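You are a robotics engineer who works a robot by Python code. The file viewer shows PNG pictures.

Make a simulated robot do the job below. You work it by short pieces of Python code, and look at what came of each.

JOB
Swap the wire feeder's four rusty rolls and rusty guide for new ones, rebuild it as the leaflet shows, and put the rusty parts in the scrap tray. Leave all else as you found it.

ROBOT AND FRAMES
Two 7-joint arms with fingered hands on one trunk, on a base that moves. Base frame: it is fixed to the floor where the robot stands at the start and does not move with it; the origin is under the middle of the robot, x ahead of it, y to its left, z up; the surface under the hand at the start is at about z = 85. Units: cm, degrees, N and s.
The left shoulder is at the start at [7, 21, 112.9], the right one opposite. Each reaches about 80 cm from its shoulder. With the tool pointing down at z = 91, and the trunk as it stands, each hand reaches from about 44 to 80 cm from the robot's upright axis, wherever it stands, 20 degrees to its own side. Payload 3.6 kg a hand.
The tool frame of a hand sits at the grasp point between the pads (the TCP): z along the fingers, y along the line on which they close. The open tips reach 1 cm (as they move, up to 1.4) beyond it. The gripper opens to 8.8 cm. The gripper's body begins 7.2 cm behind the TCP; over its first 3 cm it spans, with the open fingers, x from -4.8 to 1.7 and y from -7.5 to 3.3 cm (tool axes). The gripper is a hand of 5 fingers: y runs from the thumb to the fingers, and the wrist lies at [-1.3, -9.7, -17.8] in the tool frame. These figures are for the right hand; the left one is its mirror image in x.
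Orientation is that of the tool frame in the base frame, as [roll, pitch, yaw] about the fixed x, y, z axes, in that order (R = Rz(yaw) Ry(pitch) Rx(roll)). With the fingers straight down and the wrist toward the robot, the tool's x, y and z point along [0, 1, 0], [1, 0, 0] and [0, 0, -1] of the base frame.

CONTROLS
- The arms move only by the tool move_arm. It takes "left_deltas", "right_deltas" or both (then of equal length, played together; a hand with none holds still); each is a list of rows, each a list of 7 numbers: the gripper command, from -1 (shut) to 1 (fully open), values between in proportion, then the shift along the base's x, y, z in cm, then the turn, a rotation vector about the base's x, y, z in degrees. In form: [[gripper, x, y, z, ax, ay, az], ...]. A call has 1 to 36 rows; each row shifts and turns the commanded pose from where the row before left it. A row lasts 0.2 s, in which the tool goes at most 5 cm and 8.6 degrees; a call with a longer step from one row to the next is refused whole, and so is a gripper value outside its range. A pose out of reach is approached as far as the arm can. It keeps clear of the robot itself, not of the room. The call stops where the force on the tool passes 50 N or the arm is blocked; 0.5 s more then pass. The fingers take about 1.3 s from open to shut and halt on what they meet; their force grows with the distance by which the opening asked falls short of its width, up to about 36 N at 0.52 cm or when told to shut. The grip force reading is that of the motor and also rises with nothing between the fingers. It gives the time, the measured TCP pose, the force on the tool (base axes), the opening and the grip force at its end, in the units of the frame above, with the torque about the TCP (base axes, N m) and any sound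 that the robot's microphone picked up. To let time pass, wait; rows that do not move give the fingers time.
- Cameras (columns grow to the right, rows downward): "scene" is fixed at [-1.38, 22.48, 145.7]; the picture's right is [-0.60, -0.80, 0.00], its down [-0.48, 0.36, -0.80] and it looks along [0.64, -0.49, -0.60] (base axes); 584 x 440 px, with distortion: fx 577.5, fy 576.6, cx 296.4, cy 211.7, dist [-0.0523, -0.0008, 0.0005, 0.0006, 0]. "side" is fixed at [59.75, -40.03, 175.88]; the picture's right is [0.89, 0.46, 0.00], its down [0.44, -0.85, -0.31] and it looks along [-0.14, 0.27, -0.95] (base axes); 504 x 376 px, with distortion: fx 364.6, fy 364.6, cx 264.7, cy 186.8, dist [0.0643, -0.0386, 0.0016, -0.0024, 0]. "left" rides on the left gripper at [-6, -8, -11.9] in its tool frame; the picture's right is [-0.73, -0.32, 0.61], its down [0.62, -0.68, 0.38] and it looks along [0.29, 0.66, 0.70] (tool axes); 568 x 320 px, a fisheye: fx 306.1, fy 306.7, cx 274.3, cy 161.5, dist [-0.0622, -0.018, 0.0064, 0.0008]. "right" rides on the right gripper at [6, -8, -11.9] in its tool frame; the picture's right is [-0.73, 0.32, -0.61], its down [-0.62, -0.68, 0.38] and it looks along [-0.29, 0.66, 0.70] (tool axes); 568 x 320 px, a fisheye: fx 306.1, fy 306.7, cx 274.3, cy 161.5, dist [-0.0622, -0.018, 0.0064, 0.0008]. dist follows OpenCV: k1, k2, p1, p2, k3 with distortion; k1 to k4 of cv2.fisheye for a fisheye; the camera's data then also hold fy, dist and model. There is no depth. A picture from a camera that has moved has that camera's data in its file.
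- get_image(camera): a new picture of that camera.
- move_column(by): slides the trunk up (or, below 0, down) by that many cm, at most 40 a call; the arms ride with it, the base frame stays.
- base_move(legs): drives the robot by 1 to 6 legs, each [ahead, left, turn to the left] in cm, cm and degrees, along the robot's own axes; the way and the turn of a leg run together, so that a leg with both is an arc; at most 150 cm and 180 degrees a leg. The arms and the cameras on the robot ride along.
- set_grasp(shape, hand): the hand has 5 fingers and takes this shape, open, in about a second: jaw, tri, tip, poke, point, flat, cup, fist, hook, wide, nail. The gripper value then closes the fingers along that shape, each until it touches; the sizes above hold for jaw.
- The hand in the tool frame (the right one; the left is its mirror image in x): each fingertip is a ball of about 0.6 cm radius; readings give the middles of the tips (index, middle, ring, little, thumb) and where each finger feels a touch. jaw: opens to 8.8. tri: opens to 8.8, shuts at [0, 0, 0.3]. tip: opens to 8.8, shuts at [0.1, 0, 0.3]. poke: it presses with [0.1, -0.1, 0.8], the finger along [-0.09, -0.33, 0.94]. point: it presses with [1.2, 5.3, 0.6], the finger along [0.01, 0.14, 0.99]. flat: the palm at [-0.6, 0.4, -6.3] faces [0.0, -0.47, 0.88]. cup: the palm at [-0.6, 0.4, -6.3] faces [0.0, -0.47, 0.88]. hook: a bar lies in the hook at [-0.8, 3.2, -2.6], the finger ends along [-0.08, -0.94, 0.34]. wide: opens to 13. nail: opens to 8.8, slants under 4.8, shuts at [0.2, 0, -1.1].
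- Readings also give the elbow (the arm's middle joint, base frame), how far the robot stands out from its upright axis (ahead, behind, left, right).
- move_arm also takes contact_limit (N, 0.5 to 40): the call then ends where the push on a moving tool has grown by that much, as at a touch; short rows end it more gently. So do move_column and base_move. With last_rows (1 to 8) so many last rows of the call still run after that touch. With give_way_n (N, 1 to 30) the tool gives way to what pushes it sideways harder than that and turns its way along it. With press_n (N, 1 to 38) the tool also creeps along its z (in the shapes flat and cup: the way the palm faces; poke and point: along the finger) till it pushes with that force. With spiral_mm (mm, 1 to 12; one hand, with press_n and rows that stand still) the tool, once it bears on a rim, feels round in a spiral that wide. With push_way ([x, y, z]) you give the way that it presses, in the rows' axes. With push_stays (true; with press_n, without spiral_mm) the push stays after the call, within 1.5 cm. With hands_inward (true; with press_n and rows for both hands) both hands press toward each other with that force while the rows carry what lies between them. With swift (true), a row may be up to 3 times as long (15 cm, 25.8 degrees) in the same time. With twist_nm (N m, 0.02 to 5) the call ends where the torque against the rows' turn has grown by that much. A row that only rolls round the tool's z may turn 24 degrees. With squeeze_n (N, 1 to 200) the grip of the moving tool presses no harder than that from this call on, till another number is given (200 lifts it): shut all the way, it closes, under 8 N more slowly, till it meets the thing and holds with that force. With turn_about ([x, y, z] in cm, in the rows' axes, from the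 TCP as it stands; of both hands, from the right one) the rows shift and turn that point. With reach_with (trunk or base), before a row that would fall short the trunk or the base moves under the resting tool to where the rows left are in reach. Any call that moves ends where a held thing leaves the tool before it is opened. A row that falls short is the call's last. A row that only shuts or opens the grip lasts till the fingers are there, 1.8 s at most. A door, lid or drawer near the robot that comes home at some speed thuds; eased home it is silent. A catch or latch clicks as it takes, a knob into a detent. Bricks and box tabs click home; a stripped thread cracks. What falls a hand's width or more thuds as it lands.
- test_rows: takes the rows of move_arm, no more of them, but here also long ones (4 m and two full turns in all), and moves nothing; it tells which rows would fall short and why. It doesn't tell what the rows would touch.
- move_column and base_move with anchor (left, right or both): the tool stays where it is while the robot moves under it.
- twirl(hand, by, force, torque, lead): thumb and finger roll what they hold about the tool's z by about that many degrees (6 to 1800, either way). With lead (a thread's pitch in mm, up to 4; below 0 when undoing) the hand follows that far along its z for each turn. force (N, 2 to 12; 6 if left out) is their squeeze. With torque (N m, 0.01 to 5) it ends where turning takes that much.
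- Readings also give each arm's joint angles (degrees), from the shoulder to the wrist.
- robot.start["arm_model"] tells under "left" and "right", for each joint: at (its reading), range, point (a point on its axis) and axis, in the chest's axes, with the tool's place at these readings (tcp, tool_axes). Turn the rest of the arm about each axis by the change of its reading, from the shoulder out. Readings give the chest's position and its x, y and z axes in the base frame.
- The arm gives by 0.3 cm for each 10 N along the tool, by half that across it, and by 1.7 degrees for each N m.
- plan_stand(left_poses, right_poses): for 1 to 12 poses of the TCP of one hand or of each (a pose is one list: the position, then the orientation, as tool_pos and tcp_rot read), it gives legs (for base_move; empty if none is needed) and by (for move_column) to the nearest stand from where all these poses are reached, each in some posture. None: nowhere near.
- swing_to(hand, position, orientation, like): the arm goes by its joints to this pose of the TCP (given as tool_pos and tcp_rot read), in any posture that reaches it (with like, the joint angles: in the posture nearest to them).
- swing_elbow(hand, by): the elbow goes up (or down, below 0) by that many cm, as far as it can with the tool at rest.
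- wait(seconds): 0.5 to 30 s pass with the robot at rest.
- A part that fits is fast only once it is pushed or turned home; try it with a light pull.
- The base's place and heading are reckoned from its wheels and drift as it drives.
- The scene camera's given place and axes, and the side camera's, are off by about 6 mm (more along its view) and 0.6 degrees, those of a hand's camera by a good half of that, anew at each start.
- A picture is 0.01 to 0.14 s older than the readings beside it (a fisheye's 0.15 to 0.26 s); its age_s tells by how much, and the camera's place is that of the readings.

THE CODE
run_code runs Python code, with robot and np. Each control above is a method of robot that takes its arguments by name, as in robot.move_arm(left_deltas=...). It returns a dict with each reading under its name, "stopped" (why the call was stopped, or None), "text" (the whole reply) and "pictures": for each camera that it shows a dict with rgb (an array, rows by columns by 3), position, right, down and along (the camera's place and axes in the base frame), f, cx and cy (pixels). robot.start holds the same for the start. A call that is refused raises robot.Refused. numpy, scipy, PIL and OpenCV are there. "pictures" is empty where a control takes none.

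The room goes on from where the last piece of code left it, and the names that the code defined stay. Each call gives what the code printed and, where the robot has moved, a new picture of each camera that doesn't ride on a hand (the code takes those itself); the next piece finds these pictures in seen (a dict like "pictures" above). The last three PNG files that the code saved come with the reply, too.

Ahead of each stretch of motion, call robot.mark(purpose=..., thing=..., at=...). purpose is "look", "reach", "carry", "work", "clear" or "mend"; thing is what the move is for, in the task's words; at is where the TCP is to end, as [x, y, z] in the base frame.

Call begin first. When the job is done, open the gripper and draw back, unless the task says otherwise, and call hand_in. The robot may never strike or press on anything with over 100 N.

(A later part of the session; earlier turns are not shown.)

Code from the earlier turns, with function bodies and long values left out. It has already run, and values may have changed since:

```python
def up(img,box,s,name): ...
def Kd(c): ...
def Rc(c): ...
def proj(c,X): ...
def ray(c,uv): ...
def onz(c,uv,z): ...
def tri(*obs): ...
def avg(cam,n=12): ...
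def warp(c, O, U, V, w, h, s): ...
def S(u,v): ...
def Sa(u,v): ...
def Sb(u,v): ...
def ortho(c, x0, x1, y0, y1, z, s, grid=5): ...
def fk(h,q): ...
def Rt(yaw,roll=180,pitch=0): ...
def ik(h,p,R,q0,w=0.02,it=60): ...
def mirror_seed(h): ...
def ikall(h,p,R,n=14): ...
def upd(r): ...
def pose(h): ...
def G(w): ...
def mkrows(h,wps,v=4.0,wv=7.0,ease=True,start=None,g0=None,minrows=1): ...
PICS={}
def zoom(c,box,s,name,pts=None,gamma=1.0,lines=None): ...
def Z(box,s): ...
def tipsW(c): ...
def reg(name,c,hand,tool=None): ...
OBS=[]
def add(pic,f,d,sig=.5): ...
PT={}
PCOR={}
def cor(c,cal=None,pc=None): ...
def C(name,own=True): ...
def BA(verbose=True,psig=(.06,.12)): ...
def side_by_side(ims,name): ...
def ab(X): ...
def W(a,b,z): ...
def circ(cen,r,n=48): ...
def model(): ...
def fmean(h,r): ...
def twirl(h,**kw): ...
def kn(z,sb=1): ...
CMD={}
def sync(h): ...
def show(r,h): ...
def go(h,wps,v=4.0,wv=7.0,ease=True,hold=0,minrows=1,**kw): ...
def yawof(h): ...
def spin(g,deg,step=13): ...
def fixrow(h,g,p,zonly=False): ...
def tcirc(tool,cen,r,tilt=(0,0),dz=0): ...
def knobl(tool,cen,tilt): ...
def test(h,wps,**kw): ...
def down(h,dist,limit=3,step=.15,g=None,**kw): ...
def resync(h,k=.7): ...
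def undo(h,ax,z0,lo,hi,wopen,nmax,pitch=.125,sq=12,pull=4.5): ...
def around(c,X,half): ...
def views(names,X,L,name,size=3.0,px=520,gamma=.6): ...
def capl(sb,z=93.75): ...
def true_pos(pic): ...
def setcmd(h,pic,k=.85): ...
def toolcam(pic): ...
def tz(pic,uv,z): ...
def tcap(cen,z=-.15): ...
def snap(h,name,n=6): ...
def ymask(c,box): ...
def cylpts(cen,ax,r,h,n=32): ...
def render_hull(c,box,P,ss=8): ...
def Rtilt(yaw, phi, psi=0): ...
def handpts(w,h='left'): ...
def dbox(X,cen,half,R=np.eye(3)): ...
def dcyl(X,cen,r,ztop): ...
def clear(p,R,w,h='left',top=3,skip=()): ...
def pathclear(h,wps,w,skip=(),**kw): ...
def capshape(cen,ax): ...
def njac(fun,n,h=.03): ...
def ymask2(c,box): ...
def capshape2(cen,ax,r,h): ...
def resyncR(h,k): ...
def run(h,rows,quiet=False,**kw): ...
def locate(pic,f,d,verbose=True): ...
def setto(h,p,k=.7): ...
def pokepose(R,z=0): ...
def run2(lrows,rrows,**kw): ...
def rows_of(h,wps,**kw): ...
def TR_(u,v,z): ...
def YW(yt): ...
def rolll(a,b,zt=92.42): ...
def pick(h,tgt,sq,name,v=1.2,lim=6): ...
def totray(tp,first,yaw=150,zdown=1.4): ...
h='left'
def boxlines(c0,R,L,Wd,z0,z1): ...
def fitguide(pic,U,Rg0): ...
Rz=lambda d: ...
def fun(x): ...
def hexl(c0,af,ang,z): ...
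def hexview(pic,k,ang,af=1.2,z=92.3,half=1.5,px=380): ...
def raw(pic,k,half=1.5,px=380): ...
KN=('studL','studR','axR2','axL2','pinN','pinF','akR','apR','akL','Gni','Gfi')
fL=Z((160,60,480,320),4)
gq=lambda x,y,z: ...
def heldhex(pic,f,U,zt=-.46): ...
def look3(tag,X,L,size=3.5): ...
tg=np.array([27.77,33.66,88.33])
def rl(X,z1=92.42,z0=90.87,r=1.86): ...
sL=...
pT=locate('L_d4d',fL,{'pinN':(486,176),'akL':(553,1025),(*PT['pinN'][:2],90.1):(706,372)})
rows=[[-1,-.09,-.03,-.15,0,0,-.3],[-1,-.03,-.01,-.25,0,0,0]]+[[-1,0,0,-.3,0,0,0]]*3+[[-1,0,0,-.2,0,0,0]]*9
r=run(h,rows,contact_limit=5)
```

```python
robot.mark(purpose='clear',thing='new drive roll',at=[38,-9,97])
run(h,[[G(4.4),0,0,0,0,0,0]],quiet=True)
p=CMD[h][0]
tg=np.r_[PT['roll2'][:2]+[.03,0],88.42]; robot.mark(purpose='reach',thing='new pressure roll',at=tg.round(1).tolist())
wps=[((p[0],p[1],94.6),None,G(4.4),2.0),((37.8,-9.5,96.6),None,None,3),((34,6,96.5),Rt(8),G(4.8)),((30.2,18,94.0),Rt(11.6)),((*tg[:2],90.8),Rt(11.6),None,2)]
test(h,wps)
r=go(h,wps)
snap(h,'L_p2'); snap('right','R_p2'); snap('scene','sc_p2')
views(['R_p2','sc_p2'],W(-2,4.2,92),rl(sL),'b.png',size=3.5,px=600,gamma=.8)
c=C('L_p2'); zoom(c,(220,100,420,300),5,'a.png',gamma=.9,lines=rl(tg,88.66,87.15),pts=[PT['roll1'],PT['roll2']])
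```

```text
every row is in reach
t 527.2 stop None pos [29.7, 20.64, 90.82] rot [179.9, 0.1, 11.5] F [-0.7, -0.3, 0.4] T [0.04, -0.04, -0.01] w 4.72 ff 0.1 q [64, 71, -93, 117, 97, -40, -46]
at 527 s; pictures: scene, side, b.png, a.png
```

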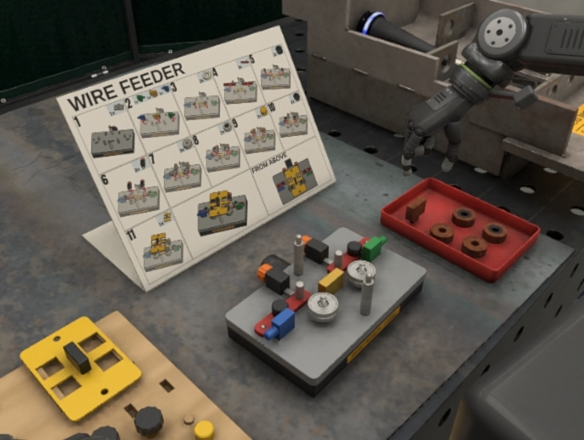

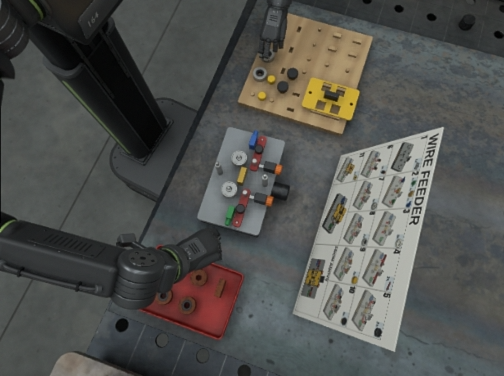

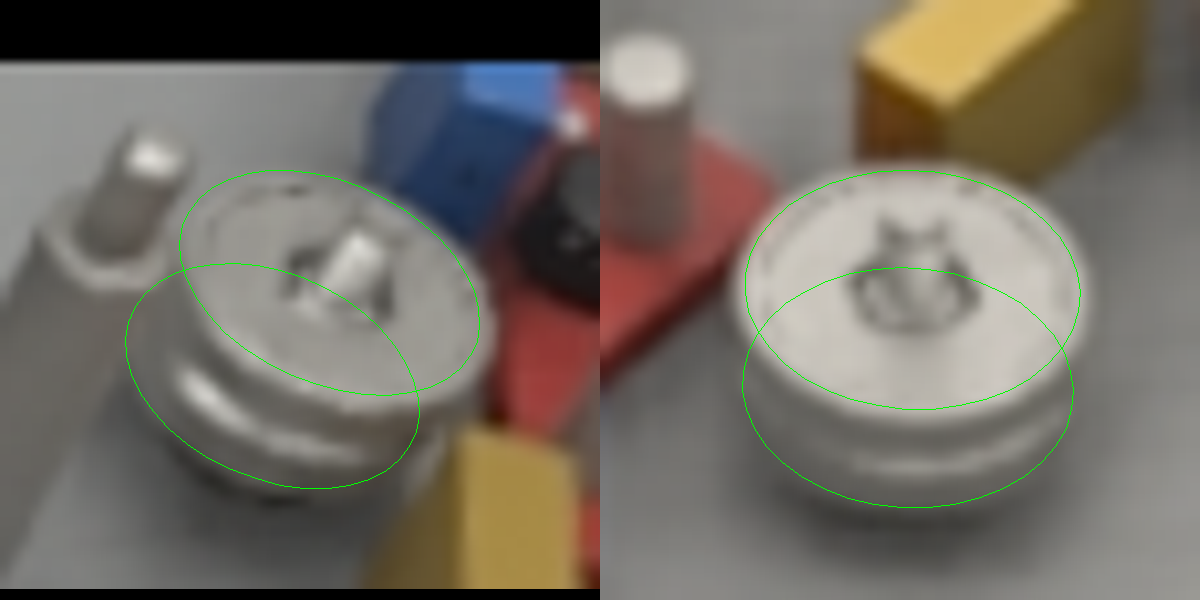

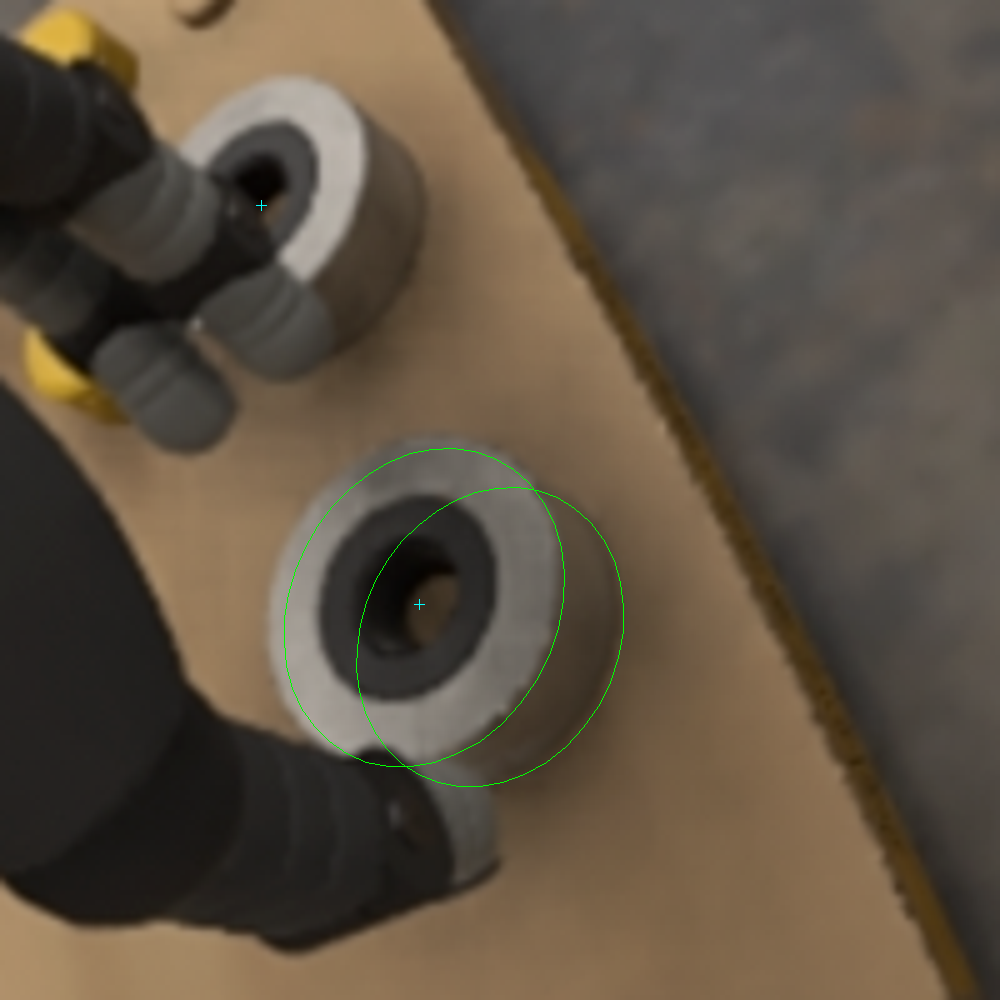

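```python
r=pick(h,tg+[.05,-.05,0],10,'L_p2b',lim=5)
if not r['stopped']:
    aR=PT['axR2']; robot.mark(purpose='carry',thing='new pressure roll',at=np.r_[aR[:2],92.6].round(1).tolist())
    p=CMD[h][0]
    wps=[((p[0],p[1],90.0),None,None,1.2),((30.8,18,94.5),None),((36.0,4,97),None),(W(.5,4,97.2),None),(np.r_[aR[:2]+[-.3,.9],96.4],None,None,2.5),(np.r_[aR[:2]+[.1,0],95.1],None,None,1.0)]
    test(h,wps)
    r=go(h,wps)
    snap(h,'L_p2d'); snap('right','R_p2d'); snap('scene','sc_p2d'); snap('side','sd_p2d')
    zoom(C('L_p2d'),(160,60,480,320),4,'a.png',gamma=.8,pts=[PT[k] for k in KN])
    zoom(C('sc_p2d'),(305,215,375,285),14,'c.png',gamma=.8,pts=[PT[k] for k in KN])
    zoom(C('R_p2d'),(170,20,280,130),9,'b.png',gamma=.8,pts=[PT[k] for k in KN])
```

```text
t 528.8 stop None pos [29.84, 20.47, 88.53] rot [179.9, 0.0, 11.5] F [-1.0, -0.1, -0.5] T [0.01, -0.02, 0.0] w 4.72 ff 0.1 q [62, 69, -94, 114, 96, -37, -47]
t 530.5 stop None pos [29.82, 20.47, 88.48] rot [179.9, 0.1, 11.5] F [-0.18, -0.28, 0.0] T [-0.01, 0.01, -0.01] w 3.32 ff 9.8 q [62, 69, -94, 114, 96, -37, -47]
[[-0.6, 2.15, 0.34], [0.69, 2.22, 0.33], [2.11, -0.65, -5.24], [3.1, -0.64, -5.56], [0.07, -2.29, 0.21]] [[-0.64, 1.78, 0.32], [0.5, 1.75, 0.25], None, None, [0.04, -1.98, 0.23]]
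every row is in reach
t 535.4 stop None pos [43.88, -19.52, 95.21] rot [179.9, 0.0, 11.5] F [0.7, -0.1, -0.9] T [0.0, 0.01, -0.01] w 3.19 ff 9.9 q [74, -7, -88, 55, 88, -49, -22]
at 535 s; pictures: scene, side, a.png, c.png, b.png
```

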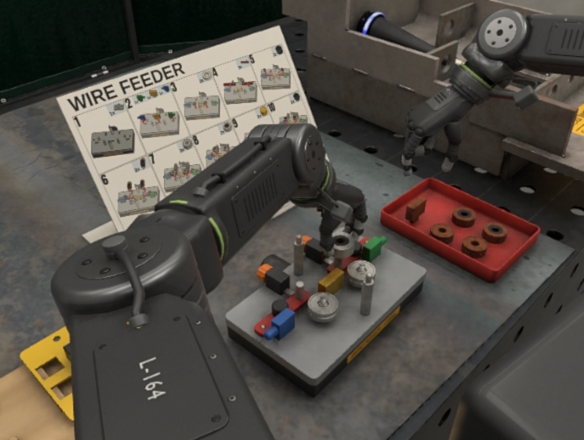

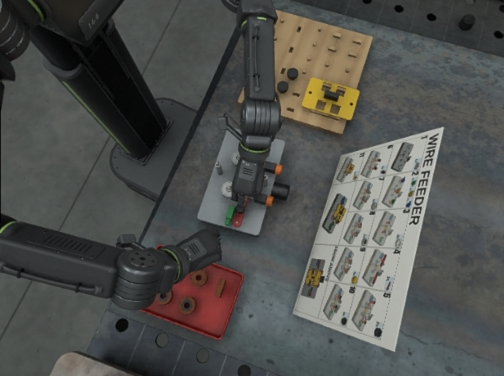

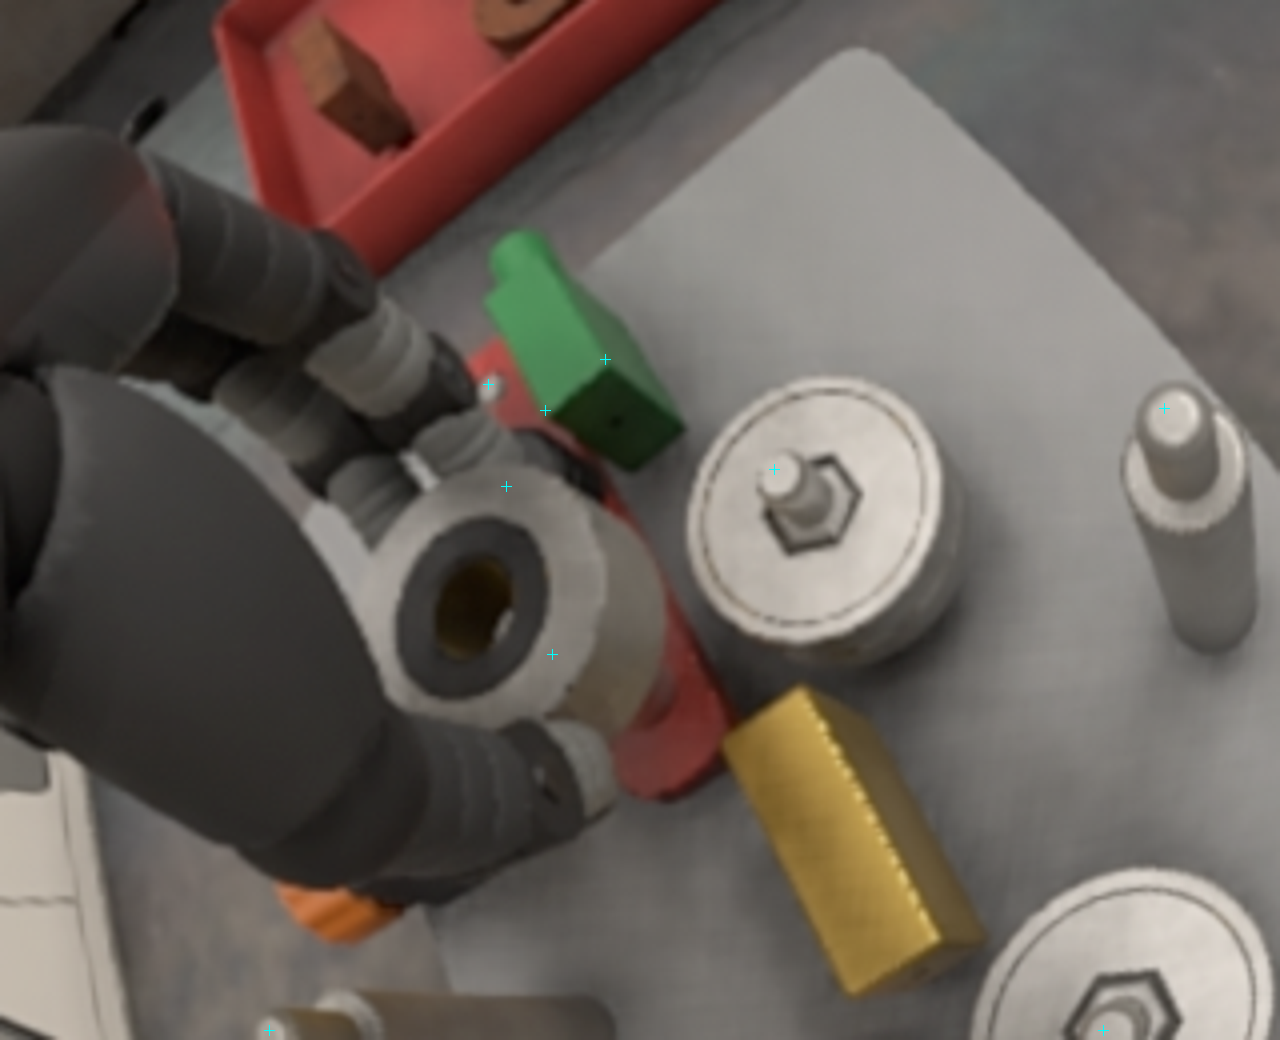

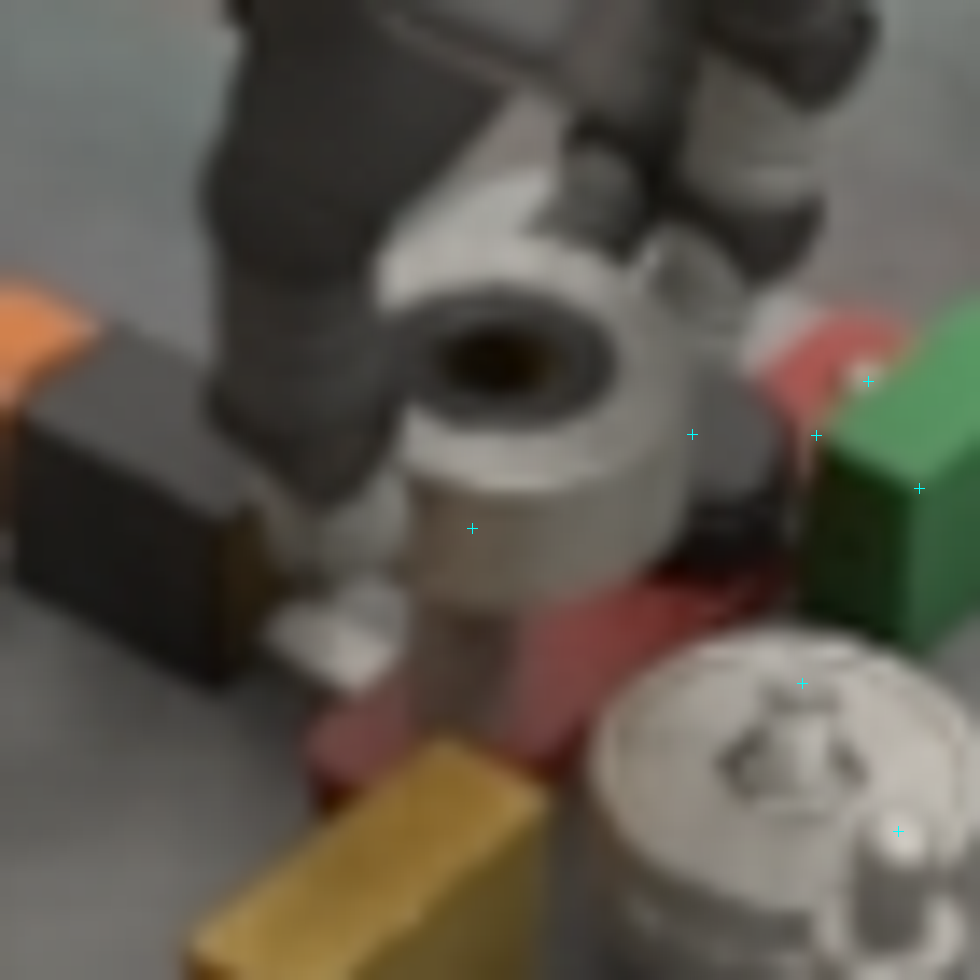

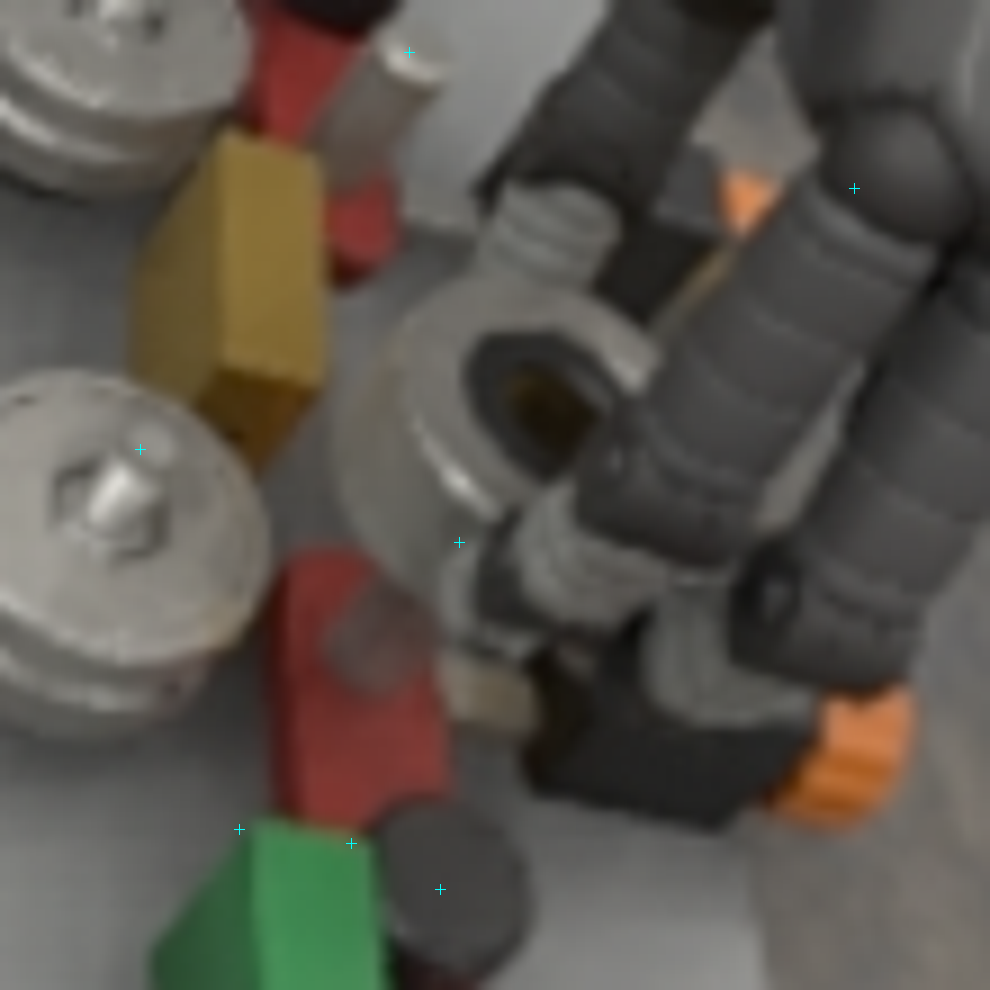

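```python
fR2=Z((170,20,280,130),9); fS2=Z((305,215,375,285),14)
add('L_p2d',fL,{'studR':(780,476),'pinN':(1175,415),'apR':(490,387),'Gni':(607,366),'Gfi':(550,416),'pinF':(272,1033),'hp2':(473,608)})
add('R_p2d',fR2,{'studR':(149,440),'axL2':(415,45),'Gni':(251,818),'Gfi':(368,834),'akR':(450,878),'hp2':(553,405)})
add('sc_p2d',fS2,{'hp2':(500,360)})
BA(verbose=False,psig=(.1,.2)); print(PT['hp2'].round(2),PT['axR2'].round(2),PCOR['L_p2d'].round(2),PCOR['R_p2d'].round(2),CMD[h][0])
print([ (n,(proj(C(n),PT['hp2'])[0]-uv).round(1)) for n,k,uv,s in OBS if k=='hp2'])
```

```text
[ 43.85 -19.59  95.56] [ 44.09 -19.58  93.31] [ 0.04 -0.07  0.02 -0.09  0.17  0.01] [-0.05 -0.08 -0.07 -0.06  0.05 -0.03] [ 44.0973185  -19.56810201  95.133     ]
[('L_p2d', array([-0. , -0.1])), ('R_p2d', array([ 0.2, -0. ])), ('sc_p2d', array([0. , 0.4]))]
at 535 s; pictures: none, as the robot has not moved
```

```python
robot.mark(purpose='work',thing='new pressure roll',at=np.r_[aR[:2],92.7].round(1).tolist())
rows=[[-1,.15,.01,-.15,0,0,0],[-1,.05,0,-.2,0,0,0]]+[[-1,0,0,-.15,0,0,0]]*4+[[-1,0,0,-.25,0,0,0]]*6
r=run(h,rows,contact_limit=3.5)
look3('p2e',W(2,-4.2,93),rl(aR)); print(r.get('left_touch'))
```

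```text
t 538.2 stop None pos [44.29, -19.7, 92.63] rot [179.9, 0.1, 11.5] F [-0.9, -1.2, -0.5] T [-0.01, -0.02, 0.0] w 3.19 ff 9.7 q [71, -8, -88, 50, 88, -47, -26]
[[-0.59, 1.93, 0.38], [0.51, 1.84, 0.33], None, None, [0.03, -2.04, 0.25]]
at 538 s; pictures: scene, side, b.png
```

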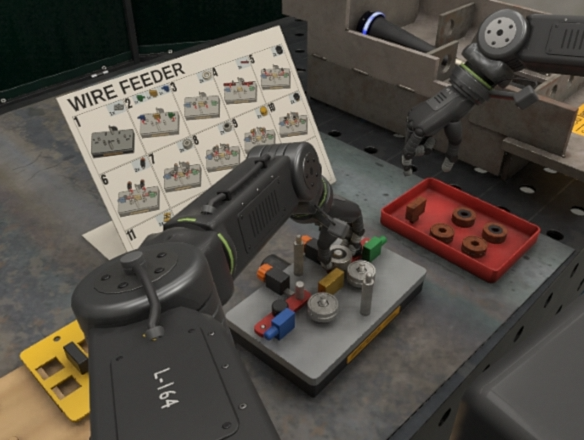

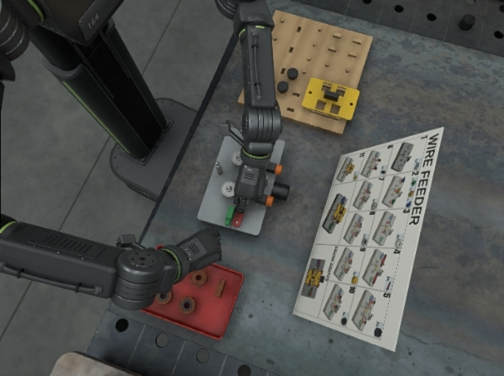

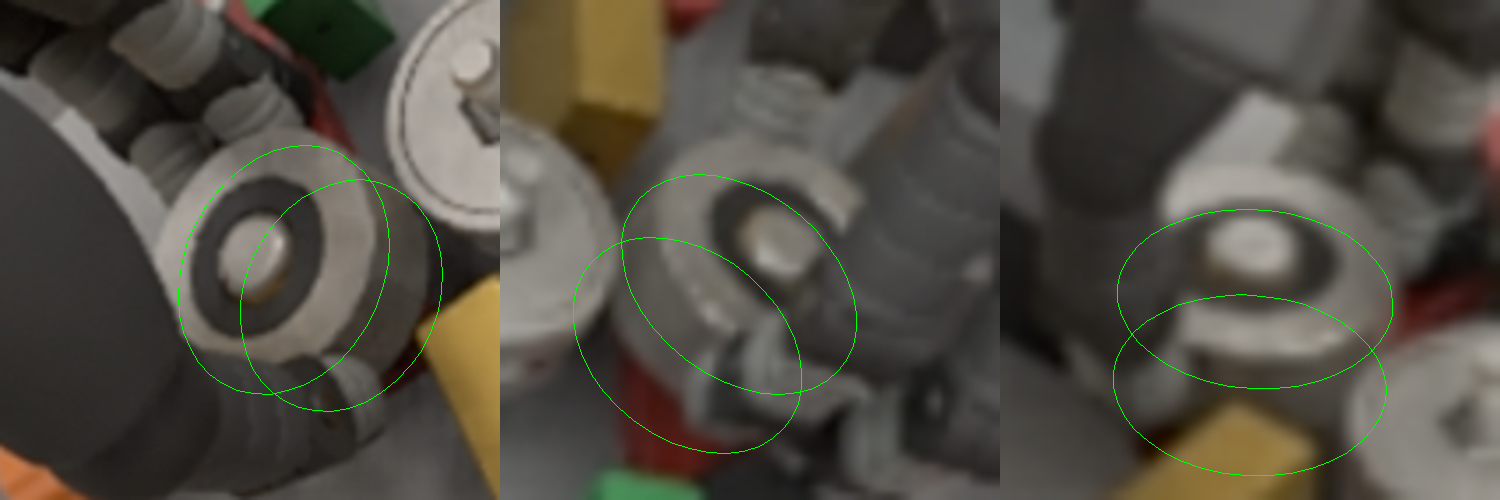

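```python
r=run(h,[[-1,-.03,-.03,-.12,0,0,0],[-1,0,0,-.12,0,0,0]],contact_limit=3)
robot.mark(purpose='clear',thing='new pressure roll',at=[43,-17,97])
r=run(h,[[G(4.15),0,0,0,0,0,0]]); print(r.get('left_touch'))
look3('p2f',W(2,-4.2,93),rl(aR))
```

```text
t 539.0 stop None pos [44.09, -19.58, 92.47] rot [179.8, 0.1, 11.5] F [-0.4, 1.9, 1.9] T [-0.08, -0.03, -0.02] w 3.18 ff 10.1 q [71, -8, -88, 50, 88, -47, -26]
t 540.7 stop None pos [44.23, -19.42, 92.36] rot [179.9, 0.0, 11.5] F [-0.99, 4.02, 2.26] T [-0.02, -0.02, -0.04] w 4.01 ff 0.1 q [71, -8, -88, 50, 88, -47, -26]
[[-0.51, 2.68, 0.4], [0.47, 3.1, 0.17], None, None, None]
at 541 s; pictures: scene, side, b.png
```

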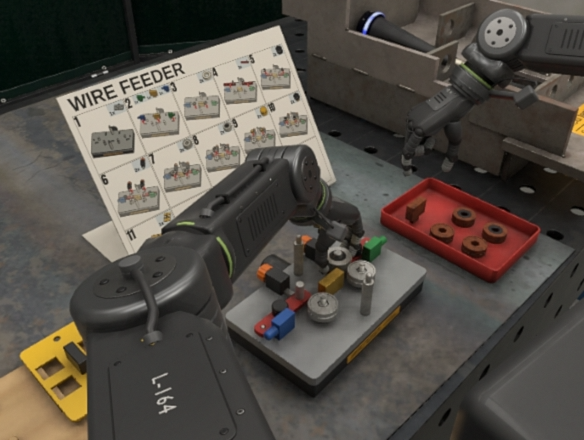

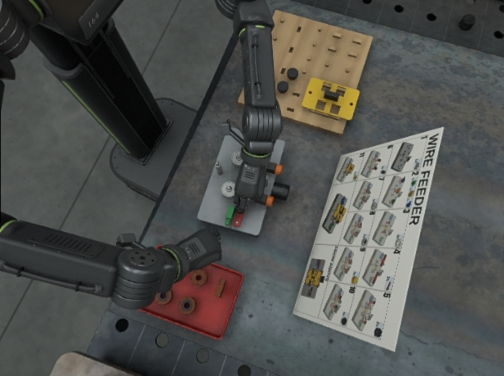

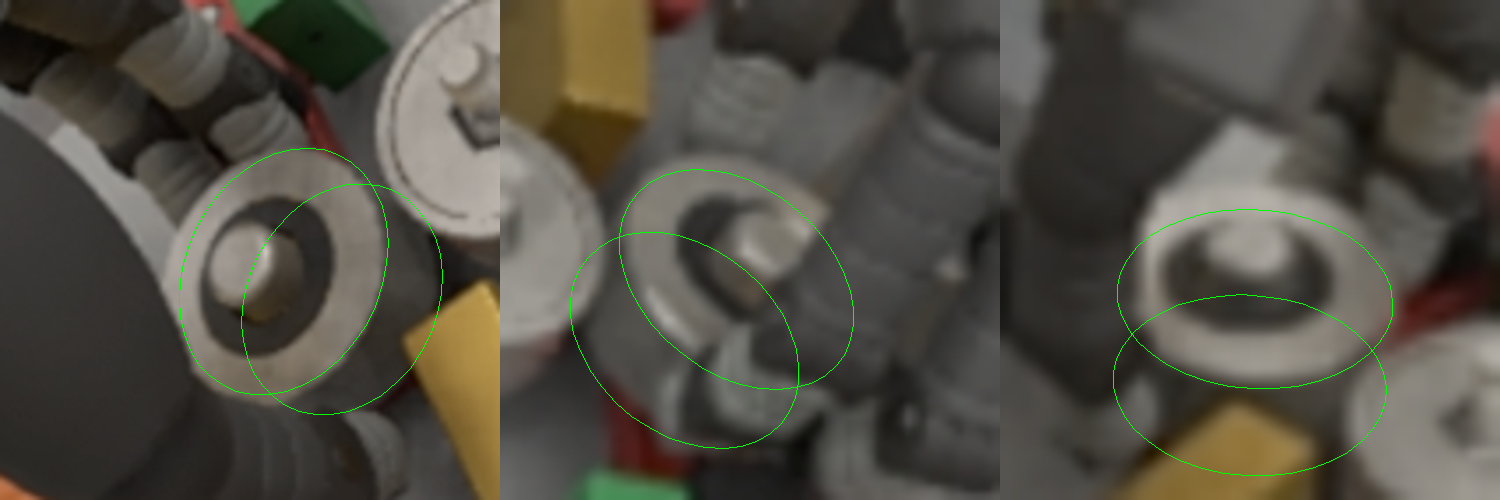

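```python
p=CMD[h][0]
tg=np.r_[PT['roll1'][:2]+[.05,-.03],88.45]; robot.mark(purpose='reach',thing='new pressure roll',at=tg.round(1).tolist())
wps=[((p[0],p[1]+.1,93.0),None,G(4.15),.8),((p[0],p[1]+.1,94.8),None,G(4.4),2.0),((42.6,-16.5,97.2),None,None,3),((36,0,97),Rt(20),G(4.8)),((31.3,11.5,94.0),Rt(27)),((*tg[:2],90.8),Rt(27),None,2)]
test(h,wps)
r=go(h,wps)
snap(h,'L_p1'); snap('right','R_p1'); snap('scene','sc_p1'); snap('side','sd_p1')
print([k for k in PICS if k.startswith('sc')])
views(['R_p1','sc_p1','sc_404'],W(2,-4.2,92),rl(aR),'b.png',size=3.5,px=520,gamma=.8)
c=C('L_p1'); zoom(c,(220,100,420,300),5,'a.png',gamma=.9,lines=rl(tg,88.66,87.15),pts=[PT['roll1'],PT['cCp'],PT['cDp'],PT['peg0']])
```

```text
every row is in reach
t 544.8 stop None pos [30.92, 13.95, 90.56] rot [179.8, -0.2, 27.0] F [0.7, 0.0, -0.3] T [-0.03, 0.02, -0.04] w 4.74 ff 0.0 q [69, 63, -99, 123, 63, -35, 3]
['scene', 'scene2', 'sc_404', 'sc_427', 'sc_bare', 'sc_ng3', 'sc_ng4', 'sc_ng5', 'sc_ng6', 'sc_g', 'sc_d3d', 'sc_d3e', 'sc_d3f', 'sc_d3g', 'sc_d4', 'sc_d4d', 'sc_d4e', 'sc_p2', 'sc_p2d', 'sc_p2e', 'sc_p2f', 'sc_p1']
at 545 s; pictures: scene, side, b.png, a.png
```

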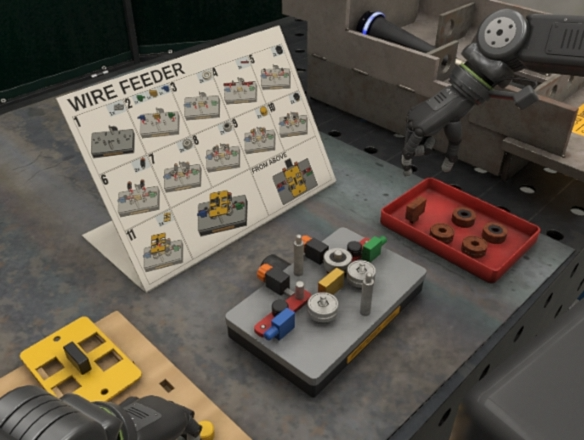

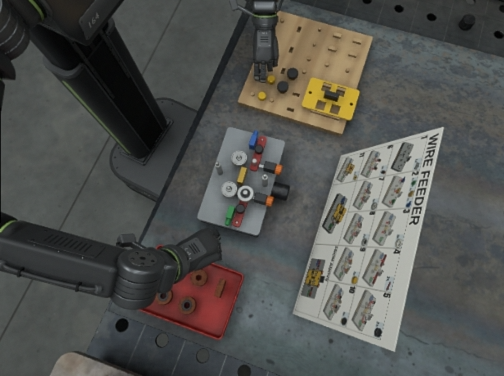

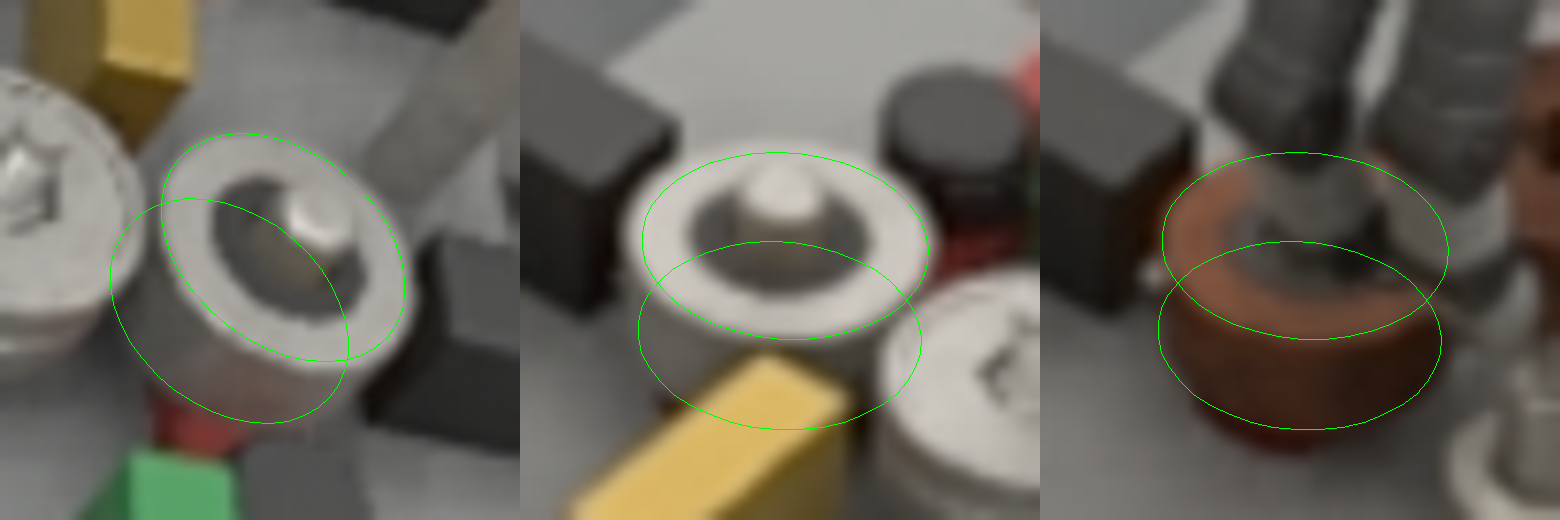

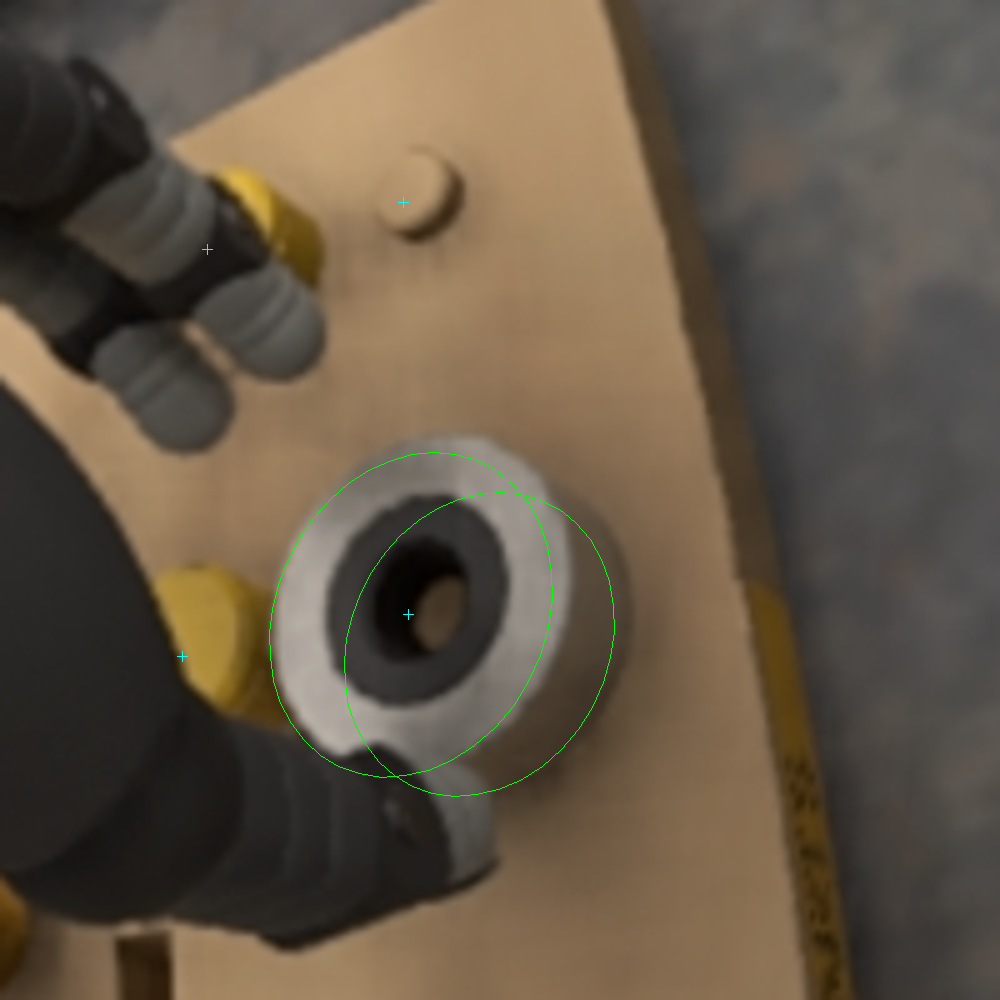

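```python
f=Z((220,100,420,300),5)
pT=locate('L_p1',f,{'roll1':(418,600),'peg0':(413,190)})
setto(h,pT,.5)
r=pick(h,np.r_[PT['roll1'][:2],88.42],10,'L_p1b',lim=5)
if not r['stopped']:
    aL=PT['axL2']; robot.mark(purpose='carry',thing='new pressure roll',at=np.r_[aL[:2],92.9].round(1).tolist())
    p=CMD[h][0]
    wps=[((p[0],p[1],90.2),None,None,1.2),((31.8,12,94.5),None),((37.5,0,97),None),(np.r_[aL[:2]+[-.5,1.2],96.5],Rt(26),None,2.5),(np.r_[aL[:2]+[.1,0],95.1],None,None,1.0)]
    test(h,wps)
    r=go(h,wps)
    snap(h,'L_p1d'); snap('right','R_p1d'); snap('scene','sc_p1d'); snap('side','sd_p1d')
    zoom(C('L_p1d'),(160,60,480,320),4,'a.png',gamma=.8,pts=[PT[k] for k in KN])
    zoom(C('sc_p1d'),(265,245,335,315),14,'c.png',gamma=.8,pts=[PT[k] for k in KN])
    zoom(C('R_p1d'),(170,0,280,110),9,'b.png',gamma=.8,pts=[PT[k] for k in KN])
```

```text
located [30.84 14.09 90.54] off [-0.08  0.14 -0.02 -0.   -0.    0.02] res 0.14 cmd [30.73 13.95 90.73]
t 546.3 stop None pos [30.56, 13.86, 88.59] rot [179.8, -0.2, 27.1] F [-0.7, 0.2, -0.2] T [-0.02, -0.04, -0.03] w 4.74 ff 0.0 q [66, 61, -100, 121, 60, -33, 4]
t 548.0 stop None pos [30.58, 13.84, 88.58] rot [179.8, -0.2, 27.1] F [-0.14, 0.12, 0.02] T [-0.04, 0.02, -0.04] w 3.03 ff 10.1 q [66, 61, -100, 121, 60, -33, 4]
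[[-0.75, 2.11, 0.4], [0.71, 2.11, 0.26], [1.99, -0.57, -5.16], [2.98, -0.75, -5.63], [0.0, -2.35, 0.33]] [[-0.55, 1.7, 0.42], [0.55, 1.78, 0.28], None, None, [-0.22, -1.93, 0.38]]
every row is in reach
t 552.3 stop None pos [42.43, -11.63, 95.22] rot [180.0, 0.0, 26.0] F [-0.1, -0.1, -0.8] T [0.01, -0.03, -0.02] w 3.07 ff 9.9 q [76, 12, -92, 83, 70, -47, 11]
at 552 s; pictures: scene, side, a.png, c.png, b.png
```

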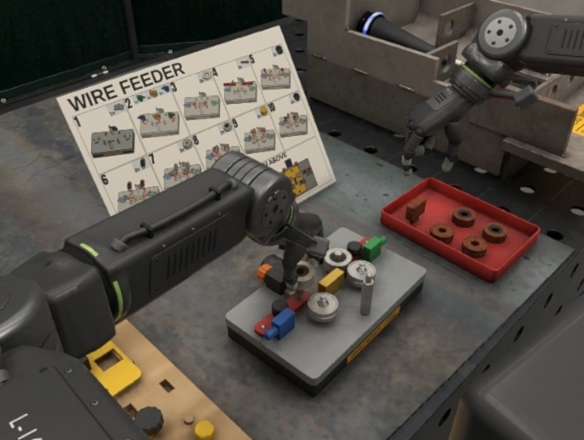

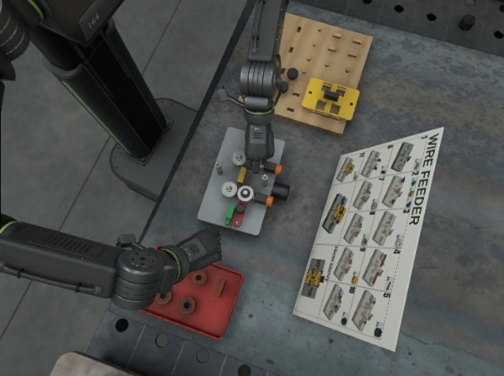

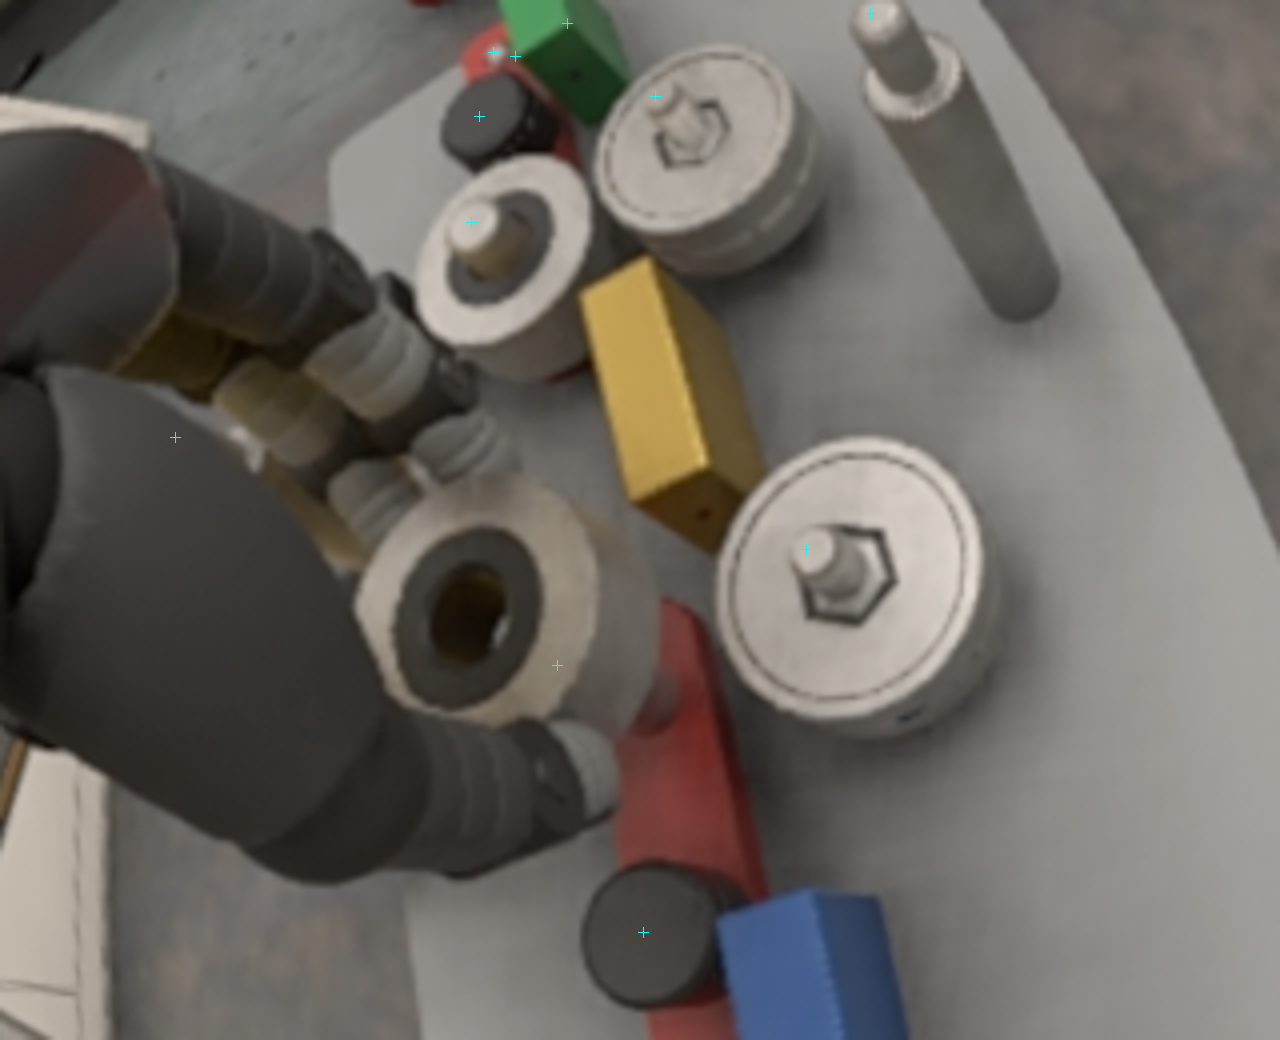

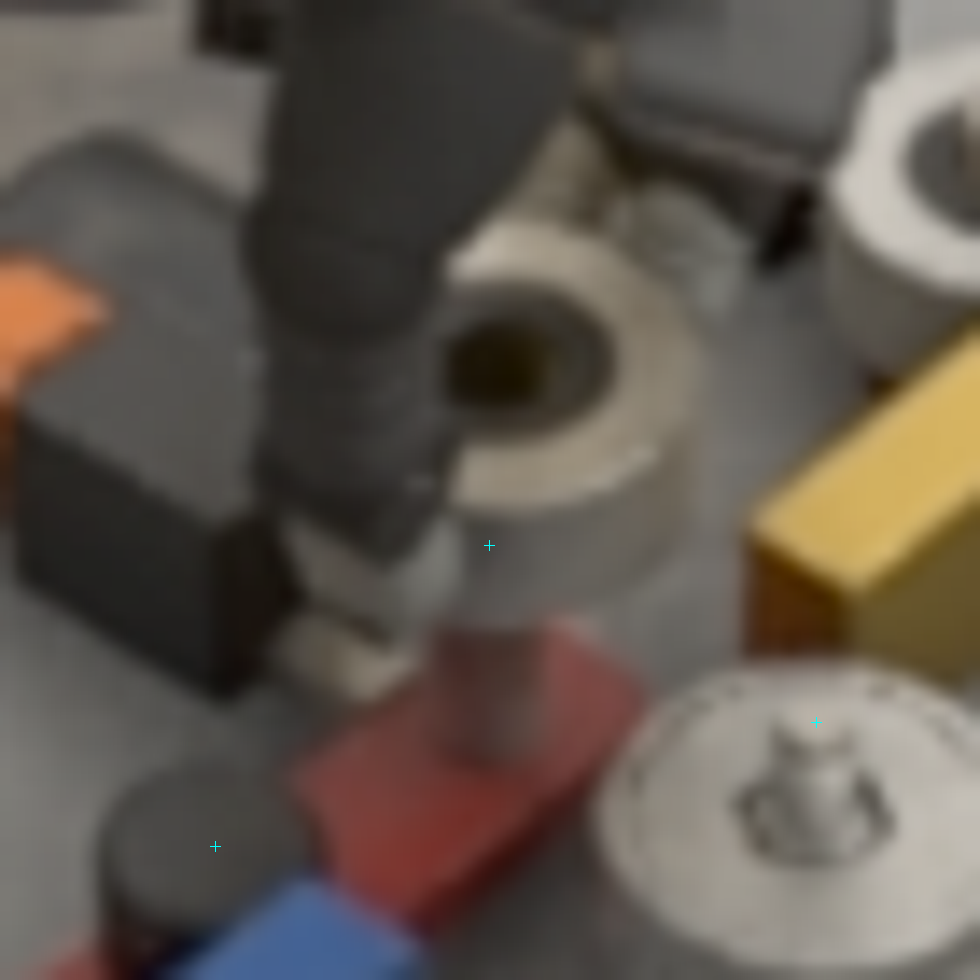

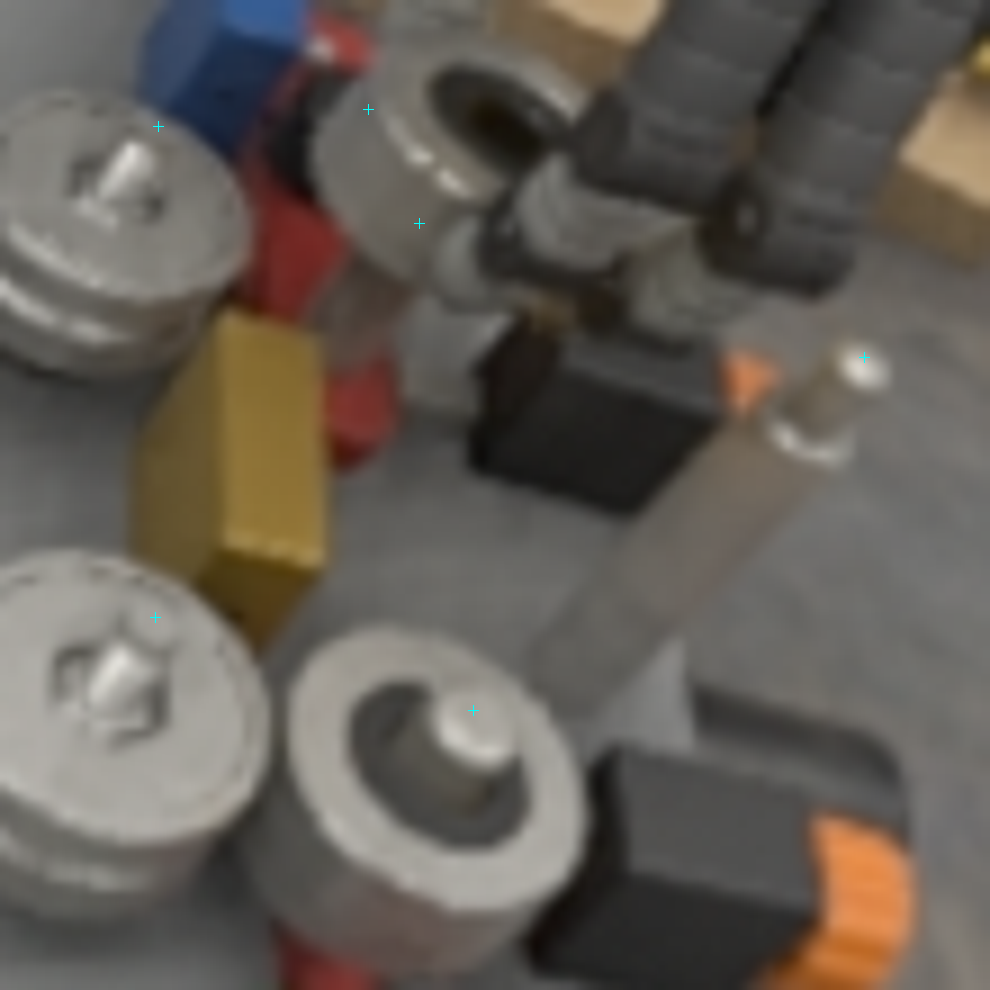

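```python
fR2=Z((170,0,280,110),9); fS2=Z((265,245,335,315),14)
add('L_p1d',fL,{'studL':(814,549),'studR':(666,97),'pinN':(877,18),'akL':(651,936),'akR':(484,120),'apR':(497,54),'axR3':(473,226),'hp1':(468,617)})
add('R_p1d',fR2,{'pinF':(864,366),'studR':(151,626),'axR3':(475,725),'apL':(320,47),'hp1':(501,114)})
add('sc_p1d',fS2,{'hp1':(499,363)})
BA(verbose=False,psig=(.1,.2)); print(PT['hp1'].round(2),PT['axL2'].round(2),PT['axR3'].round(2),PCOR['L_p1d'].round(2),PCOR['R_p1d'].round(2),CMD[h][0])
print([ (n,(proj(C(n),PT['hp1'])[0]-uv).round(1)) for n,k,uv,s in OBS if k=='hp1'])
```

```text
[ 42.28 -11.52  95.55] [ 42.34 -11.43  93.27] [ 44.19 -19.61  93.27] [ 0.07 -0.02  0.06 -0.05  0.01 -0.05] [ 0.01  0.05  0.04  0.04 -0.01  0.02] [ 42.4335028  -11.49244732  95.136     ]
[('L_p1d', array([0. , 0.1])), ('R_p1d', array([0.2, 0. ])), ('sc_p1d', array([ 0.3, -0. ]))]
at 552 s; pictures: none, as the robot has not moved
```

```python
robot.mark(purpose='work',thing='new pressure roll',at=np.r_[aL[:2],92.9].round(1).tolist())
rows=[[-1,.05,.06,-.15,0,0,0],[-1,.01,.02,-.2,0,0,0]]+[[-1,0,0,-.15,0,0,0]]*4+[[-1,0,0,-.25,0,0,0]]*5
r=run(h,rows,contact_limit=3.5)
look3('p1e',W(2,4.2,93),rl(aL)); print(r.get('left_touch'))
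```

```text
t 554.9 stop None pos [42.5, -11.4, 92.87] rot [-179.9, 0.0, 26.0] F [-0.3, -0.3, -0.6] T [-0.02, 0.01, -0.03] w 3.1 ff 10.0 q [73, 11, -93, 81, 68, -45, 10]
[[-0.42, 1.87, 0.25], [0.67, 1.76, 0.32], None, None, [-0.02, -1.94, 0.31]]
at 555 s; pictures: scene, side, b.png
```

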